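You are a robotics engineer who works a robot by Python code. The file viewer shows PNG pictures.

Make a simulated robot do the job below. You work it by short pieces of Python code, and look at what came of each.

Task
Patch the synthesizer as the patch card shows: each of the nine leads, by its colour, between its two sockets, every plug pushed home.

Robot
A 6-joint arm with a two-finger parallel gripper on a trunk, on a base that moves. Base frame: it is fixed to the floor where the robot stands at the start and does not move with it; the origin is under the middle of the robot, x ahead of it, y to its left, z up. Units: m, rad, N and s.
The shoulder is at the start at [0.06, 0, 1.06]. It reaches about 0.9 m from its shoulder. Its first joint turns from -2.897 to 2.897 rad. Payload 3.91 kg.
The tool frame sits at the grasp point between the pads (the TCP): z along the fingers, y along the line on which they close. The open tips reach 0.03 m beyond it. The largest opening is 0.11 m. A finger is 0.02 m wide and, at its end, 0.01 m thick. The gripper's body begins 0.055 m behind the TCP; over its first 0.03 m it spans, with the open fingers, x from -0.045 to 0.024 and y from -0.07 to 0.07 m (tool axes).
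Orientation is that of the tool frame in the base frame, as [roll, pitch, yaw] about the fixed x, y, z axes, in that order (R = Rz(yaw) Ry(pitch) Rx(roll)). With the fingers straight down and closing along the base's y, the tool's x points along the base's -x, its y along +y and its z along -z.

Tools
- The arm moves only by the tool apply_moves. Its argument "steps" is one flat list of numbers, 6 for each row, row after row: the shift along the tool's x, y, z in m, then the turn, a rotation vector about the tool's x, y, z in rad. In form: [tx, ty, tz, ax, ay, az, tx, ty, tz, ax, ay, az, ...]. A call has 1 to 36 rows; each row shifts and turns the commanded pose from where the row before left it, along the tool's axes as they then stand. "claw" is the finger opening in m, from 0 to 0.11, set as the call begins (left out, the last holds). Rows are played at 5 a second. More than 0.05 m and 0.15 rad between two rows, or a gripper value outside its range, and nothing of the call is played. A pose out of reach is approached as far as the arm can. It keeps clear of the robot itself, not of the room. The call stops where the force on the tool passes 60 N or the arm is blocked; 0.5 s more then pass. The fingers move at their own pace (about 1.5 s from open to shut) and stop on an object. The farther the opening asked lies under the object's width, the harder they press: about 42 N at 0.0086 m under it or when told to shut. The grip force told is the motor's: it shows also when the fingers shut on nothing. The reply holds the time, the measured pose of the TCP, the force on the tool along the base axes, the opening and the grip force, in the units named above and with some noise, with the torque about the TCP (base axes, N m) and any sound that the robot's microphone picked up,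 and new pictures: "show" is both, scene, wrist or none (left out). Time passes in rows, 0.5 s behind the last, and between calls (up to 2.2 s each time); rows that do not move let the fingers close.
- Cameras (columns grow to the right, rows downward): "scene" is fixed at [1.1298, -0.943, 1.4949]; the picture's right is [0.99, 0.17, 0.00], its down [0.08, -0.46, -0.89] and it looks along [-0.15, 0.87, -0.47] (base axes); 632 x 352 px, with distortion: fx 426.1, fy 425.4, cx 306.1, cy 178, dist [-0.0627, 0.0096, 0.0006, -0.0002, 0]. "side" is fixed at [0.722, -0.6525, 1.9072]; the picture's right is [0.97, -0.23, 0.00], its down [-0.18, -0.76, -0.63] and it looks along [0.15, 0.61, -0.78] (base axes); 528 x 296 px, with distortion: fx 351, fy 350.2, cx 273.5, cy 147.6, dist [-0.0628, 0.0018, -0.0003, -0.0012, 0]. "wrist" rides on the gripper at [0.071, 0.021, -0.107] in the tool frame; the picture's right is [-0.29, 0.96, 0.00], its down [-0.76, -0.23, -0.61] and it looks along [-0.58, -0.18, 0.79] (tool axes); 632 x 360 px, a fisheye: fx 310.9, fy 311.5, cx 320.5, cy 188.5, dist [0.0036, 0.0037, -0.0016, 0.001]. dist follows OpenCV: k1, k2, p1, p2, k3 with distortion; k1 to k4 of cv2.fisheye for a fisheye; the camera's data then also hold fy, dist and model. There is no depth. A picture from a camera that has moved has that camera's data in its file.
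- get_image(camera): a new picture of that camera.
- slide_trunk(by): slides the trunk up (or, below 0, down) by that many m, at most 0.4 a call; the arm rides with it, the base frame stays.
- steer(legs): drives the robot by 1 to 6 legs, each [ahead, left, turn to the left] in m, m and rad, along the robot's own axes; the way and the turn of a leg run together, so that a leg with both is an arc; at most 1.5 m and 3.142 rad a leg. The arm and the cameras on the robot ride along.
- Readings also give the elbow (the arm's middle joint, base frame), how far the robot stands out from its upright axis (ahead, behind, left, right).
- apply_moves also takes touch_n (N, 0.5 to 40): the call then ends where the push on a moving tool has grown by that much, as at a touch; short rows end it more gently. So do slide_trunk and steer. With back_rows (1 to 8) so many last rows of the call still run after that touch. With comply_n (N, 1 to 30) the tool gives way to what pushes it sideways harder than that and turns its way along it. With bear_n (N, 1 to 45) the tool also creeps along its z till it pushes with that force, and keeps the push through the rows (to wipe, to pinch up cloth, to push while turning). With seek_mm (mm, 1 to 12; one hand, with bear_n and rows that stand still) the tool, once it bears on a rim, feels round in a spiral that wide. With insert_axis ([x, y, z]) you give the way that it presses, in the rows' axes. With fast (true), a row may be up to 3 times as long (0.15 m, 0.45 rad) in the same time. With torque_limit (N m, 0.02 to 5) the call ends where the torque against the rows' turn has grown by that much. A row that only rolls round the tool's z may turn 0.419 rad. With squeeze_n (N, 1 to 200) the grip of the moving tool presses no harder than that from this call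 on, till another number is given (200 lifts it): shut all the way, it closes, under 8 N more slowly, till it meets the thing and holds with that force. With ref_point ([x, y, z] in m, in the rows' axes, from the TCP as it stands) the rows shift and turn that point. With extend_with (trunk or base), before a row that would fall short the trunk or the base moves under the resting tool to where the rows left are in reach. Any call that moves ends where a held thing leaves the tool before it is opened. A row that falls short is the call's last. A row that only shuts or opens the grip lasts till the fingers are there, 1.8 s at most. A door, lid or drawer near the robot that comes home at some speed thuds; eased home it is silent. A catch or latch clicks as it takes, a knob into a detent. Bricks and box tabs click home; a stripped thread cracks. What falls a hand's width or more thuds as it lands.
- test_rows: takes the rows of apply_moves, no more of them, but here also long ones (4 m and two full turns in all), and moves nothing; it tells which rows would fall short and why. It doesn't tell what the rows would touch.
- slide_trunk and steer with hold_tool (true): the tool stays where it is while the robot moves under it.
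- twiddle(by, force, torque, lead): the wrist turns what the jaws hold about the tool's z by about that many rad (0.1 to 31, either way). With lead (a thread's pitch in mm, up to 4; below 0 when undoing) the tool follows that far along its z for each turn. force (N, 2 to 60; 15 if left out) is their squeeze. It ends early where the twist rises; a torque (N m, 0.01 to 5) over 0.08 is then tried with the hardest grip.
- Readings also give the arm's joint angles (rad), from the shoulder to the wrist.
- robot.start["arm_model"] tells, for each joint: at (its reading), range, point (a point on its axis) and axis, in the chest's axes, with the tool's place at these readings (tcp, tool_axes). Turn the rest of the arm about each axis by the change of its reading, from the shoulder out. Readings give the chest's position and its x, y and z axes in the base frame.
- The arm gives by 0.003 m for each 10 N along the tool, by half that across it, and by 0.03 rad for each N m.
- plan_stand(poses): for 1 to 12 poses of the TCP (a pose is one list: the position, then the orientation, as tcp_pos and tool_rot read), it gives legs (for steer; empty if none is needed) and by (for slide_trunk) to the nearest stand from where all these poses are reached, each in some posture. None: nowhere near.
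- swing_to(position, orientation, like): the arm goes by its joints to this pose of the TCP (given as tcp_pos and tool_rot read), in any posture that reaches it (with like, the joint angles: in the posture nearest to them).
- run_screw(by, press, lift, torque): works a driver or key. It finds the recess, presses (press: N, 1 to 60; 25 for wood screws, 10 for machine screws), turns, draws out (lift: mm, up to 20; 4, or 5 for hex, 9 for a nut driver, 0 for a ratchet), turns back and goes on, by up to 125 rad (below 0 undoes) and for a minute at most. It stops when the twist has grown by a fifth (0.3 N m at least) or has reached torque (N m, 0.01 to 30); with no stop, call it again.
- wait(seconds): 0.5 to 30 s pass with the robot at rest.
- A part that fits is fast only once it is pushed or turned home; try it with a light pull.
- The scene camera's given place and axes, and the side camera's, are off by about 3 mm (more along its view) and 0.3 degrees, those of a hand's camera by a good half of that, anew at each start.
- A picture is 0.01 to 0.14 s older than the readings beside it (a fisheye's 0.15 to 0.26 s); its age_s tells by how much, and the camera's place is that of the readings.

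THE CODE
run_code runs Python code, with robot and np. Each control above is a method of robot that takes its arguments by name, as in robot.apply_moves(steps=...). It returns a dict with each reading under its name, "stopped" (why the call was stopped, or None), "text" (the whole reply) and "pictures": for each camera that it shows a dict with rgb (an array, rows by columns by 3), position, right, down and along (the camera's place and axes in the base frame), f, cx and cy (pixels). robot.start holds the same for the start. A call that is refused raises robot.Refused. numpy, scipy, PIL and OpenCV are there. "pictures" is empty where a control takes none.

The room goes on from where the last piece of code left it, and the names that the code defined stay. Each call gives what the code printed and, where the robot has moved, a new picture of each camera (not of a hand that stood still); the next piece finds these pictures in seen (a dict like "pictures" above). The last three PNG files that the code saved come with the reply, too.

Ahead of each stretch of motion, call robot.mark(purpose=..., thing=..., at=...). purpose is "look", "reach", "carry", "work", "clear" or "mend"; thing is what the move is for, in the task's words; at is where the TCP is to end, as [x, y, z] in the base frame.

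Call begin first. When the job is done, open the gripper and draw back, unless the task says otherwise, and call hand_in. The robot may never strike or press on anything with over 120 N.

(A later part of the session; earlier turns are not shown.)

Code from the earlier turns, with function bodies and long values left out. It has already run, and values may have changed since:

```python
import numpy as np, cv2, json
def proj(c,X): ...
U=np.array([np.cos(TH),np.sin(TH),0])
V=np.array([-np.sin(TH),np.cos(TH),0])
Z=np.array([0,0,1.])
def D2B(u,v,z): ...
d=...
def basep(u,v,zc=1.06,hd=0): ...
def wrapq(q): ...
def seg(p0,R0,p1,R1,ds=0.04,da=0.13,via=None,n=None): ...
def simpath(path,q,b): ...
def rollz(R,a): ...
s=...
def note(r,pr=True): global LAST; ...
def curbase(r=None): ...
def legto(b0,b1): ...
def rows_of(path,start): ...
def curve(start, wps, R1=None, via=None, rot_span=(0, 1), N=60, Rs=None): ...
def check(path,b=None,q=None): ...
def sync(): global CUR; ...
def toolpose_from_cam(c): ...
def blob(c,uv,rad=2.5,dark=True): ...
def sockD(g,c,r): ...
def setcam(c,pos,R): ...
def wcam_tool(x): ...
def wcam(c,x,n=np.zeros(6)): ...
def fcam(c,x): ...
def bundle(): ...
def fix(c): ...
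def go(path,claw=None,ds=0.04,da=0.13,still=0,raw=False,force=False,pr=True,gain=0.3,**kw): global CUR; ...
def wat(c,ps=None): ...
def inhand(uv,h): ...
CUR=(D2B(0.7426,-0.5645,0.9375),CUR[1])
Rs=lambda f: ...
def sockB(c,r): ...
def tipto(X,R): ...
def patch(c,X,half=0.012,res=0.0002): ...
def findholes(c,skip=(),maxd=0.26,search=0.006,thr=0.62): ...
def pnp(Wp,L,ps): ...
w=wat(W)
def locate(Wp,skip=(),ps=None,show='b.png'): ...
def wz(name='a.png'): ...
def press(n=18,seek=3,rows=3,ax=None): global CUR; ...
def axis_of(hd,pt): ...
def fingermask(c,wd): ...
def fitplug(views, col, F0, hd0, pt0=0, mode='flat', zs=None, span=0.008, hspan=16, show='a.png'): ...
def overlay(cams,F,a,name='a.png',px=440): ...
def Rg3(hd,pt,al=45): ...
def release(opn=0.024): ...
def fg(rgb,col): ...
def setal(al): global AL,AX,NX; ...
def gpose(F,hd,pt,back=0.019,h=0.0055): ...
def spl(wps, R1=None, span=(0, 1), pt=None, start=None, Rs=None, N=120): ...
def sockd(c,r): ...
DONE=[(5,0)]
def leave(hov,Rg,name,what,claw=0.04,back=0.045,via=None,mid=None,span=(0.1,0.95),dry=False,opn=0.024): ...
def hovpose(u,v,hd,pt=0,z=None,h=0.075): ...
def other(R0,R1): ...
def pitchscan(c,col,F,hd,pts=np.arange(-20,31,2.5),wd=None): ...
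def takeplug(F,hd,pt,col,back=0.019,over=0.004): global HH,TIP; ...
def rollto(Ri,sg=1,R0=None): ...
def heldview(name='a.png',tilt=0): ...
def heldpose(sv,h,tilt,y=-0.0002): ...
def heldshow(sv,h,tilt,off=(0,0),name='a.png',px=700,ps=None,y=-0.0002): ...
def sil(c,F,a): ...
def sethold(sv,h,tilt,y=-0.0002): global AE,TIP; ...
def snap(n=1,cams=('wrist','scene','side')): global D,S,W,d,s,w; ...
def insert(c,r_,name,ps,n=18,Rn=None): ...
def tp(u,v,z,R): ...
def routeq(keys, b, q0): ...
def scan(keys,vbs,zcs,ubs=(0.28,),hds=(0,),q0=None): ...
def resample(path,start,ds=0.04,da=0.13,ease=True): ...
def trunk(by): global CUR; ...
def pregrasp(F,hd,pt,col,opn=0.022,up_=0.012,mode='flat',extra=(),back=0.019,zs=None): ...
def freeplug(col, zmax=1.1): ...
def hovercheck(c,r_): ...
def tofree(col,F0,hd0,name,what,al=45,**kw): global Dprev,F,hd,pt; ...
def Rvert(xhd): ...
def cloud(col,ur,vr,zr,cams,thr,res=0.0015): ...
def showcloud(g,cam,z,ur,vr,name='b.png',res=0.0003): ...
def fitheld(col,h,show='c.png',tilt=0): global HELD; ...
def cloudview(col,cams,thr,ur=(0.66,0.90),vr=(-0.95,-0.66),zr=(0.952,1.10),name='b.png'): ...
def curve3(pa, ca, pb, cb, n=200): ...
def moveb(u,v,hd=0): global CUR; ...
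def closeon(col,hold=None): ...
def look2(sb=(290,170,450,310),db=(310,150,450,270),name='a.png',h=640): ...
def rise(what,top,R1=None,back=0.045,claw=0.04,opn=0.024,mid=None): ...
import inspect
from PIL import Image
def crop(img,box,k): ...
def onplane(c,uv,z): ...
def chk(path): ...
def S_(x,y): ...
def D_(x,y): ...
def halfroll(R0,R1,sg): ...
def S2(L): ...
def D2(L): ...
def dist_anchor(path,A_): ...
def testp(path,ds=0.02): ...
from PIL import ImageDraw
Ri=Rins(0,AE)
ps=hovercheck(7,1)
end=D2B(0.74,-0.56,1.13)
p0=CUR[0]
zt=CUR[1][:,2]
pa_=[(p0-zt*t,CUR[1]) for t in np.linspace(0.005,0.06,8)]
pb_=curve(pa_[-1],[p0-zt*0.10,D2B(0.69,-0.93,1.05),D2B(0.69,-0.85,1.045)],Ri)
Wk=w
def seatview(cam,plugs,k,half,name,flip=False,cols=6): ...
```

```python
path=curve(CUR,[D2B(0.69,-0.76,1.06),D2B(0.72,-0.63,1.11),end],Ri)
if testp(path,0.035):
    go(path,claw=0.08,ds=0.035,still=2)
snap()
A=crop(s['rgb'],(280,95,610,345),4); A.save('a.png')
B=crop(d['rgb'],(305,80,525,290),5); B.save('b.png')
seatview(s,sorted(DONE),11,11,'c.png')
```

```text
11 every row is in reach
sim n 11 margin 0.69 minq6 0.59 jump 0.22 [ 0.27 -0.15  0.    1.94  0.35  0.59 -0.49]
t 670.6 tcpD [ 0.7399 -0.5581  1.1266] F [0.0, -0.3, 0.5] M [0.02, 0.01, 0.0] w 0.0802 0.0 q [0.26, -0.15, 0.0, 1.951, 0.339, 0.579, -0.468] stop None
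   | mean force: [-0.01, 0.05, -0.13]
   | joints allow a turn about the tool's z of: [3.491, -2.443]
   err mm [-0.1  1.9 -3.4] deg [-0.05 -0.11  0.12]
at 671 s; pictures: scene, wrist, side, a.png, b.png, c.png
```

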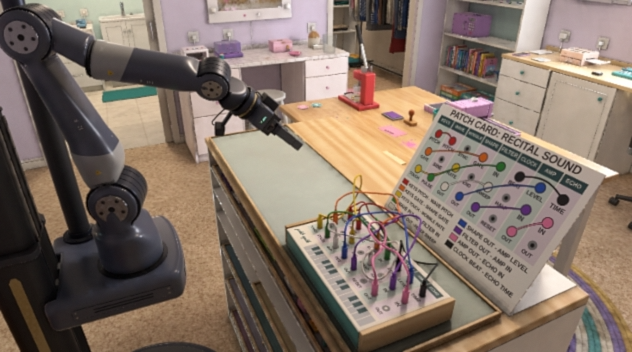

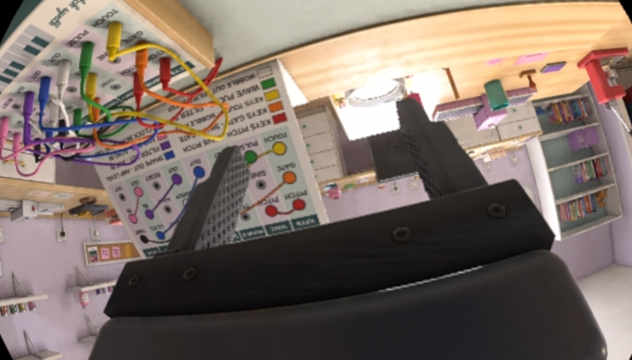

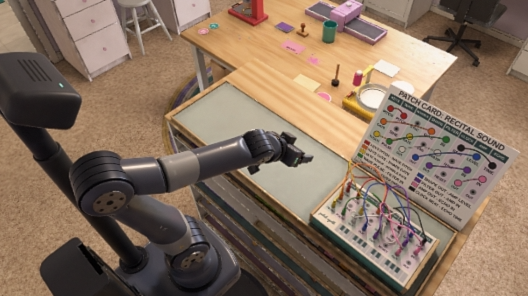

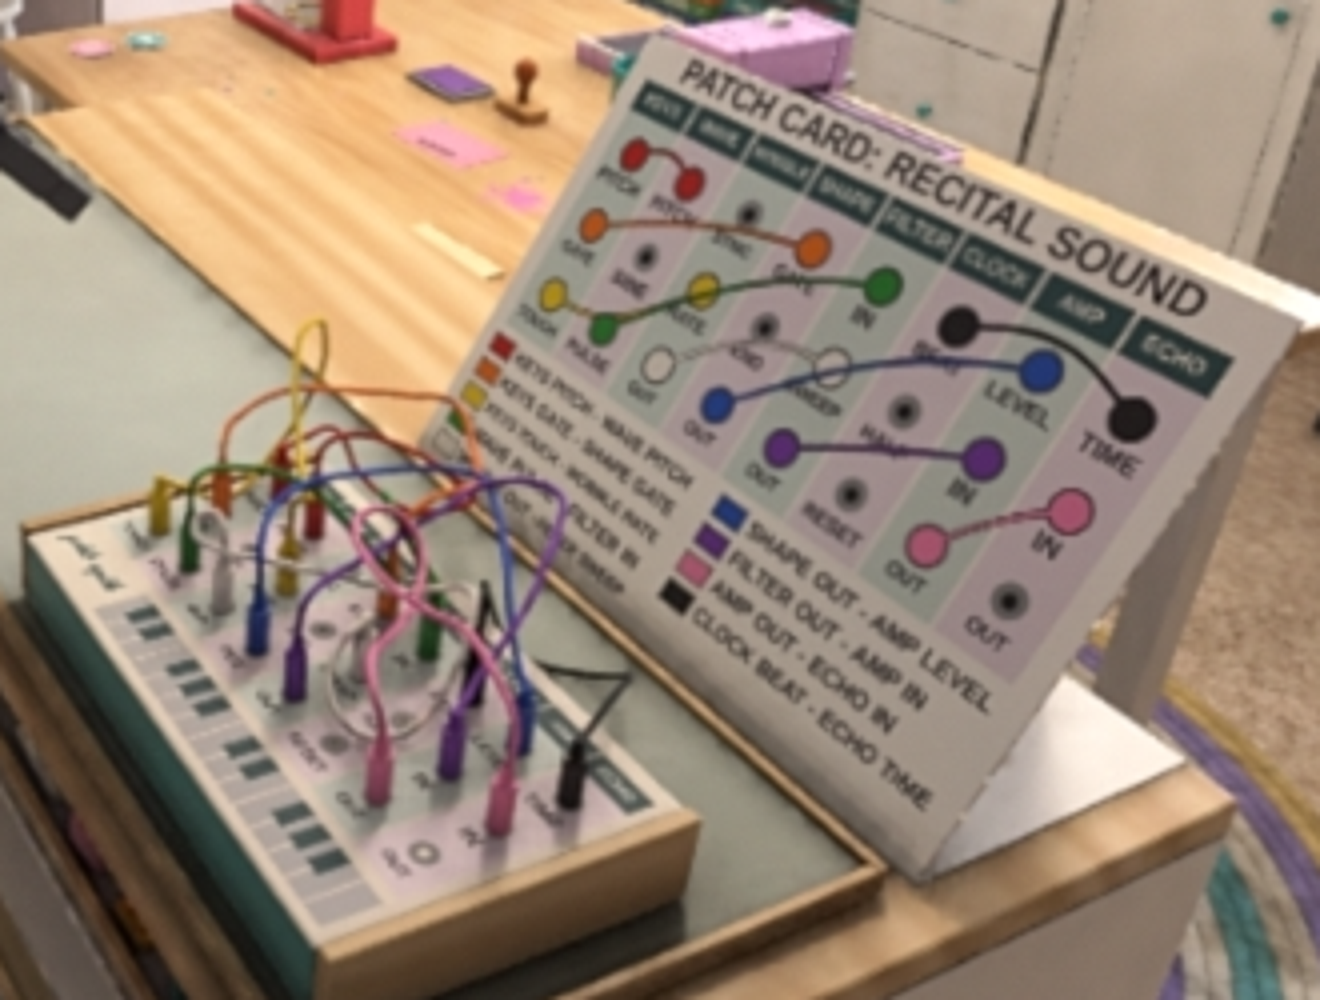

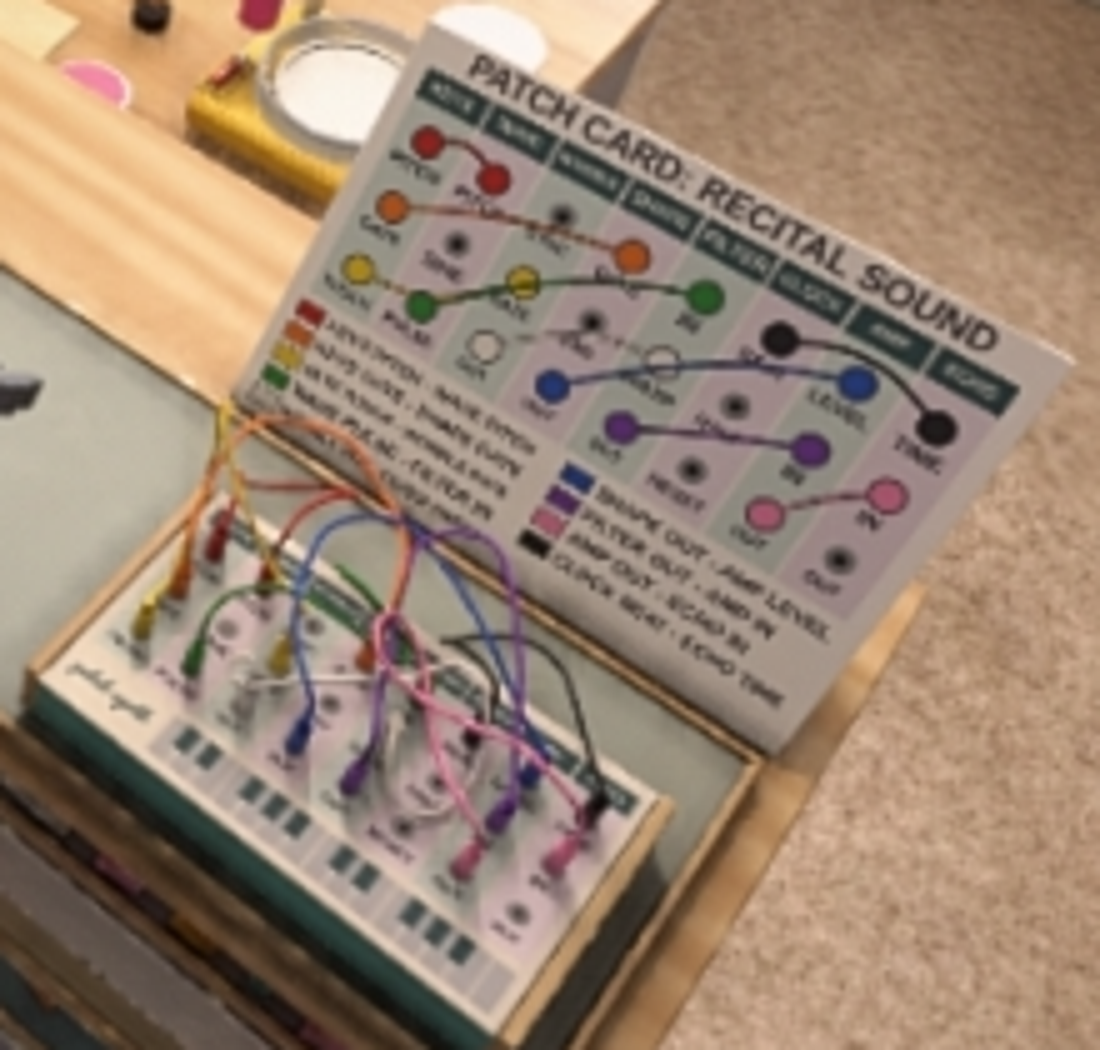

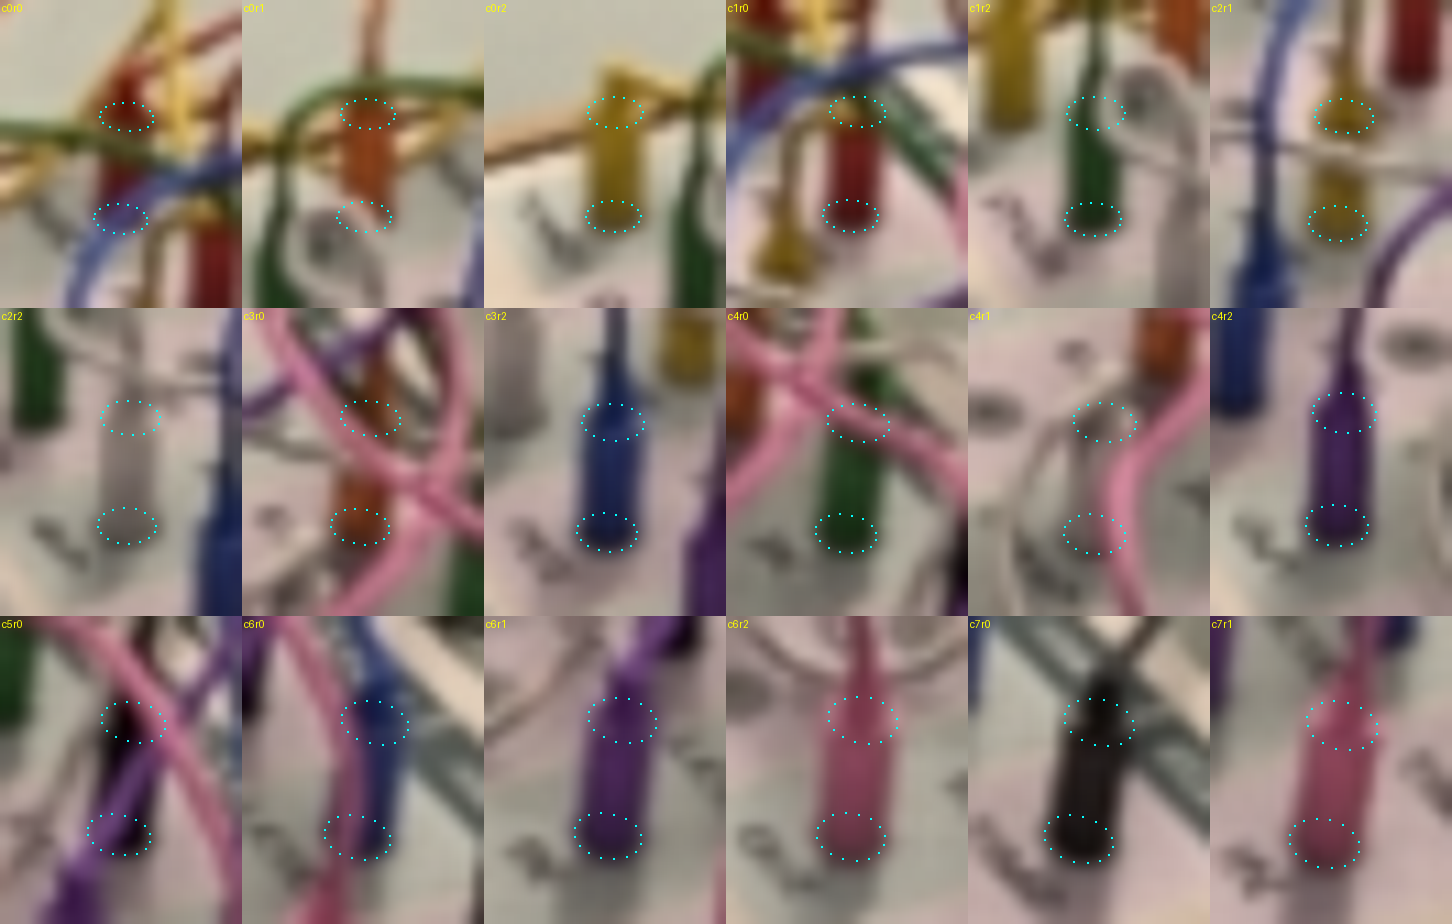

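Request:
hand_in()

```text
Handed in.
```

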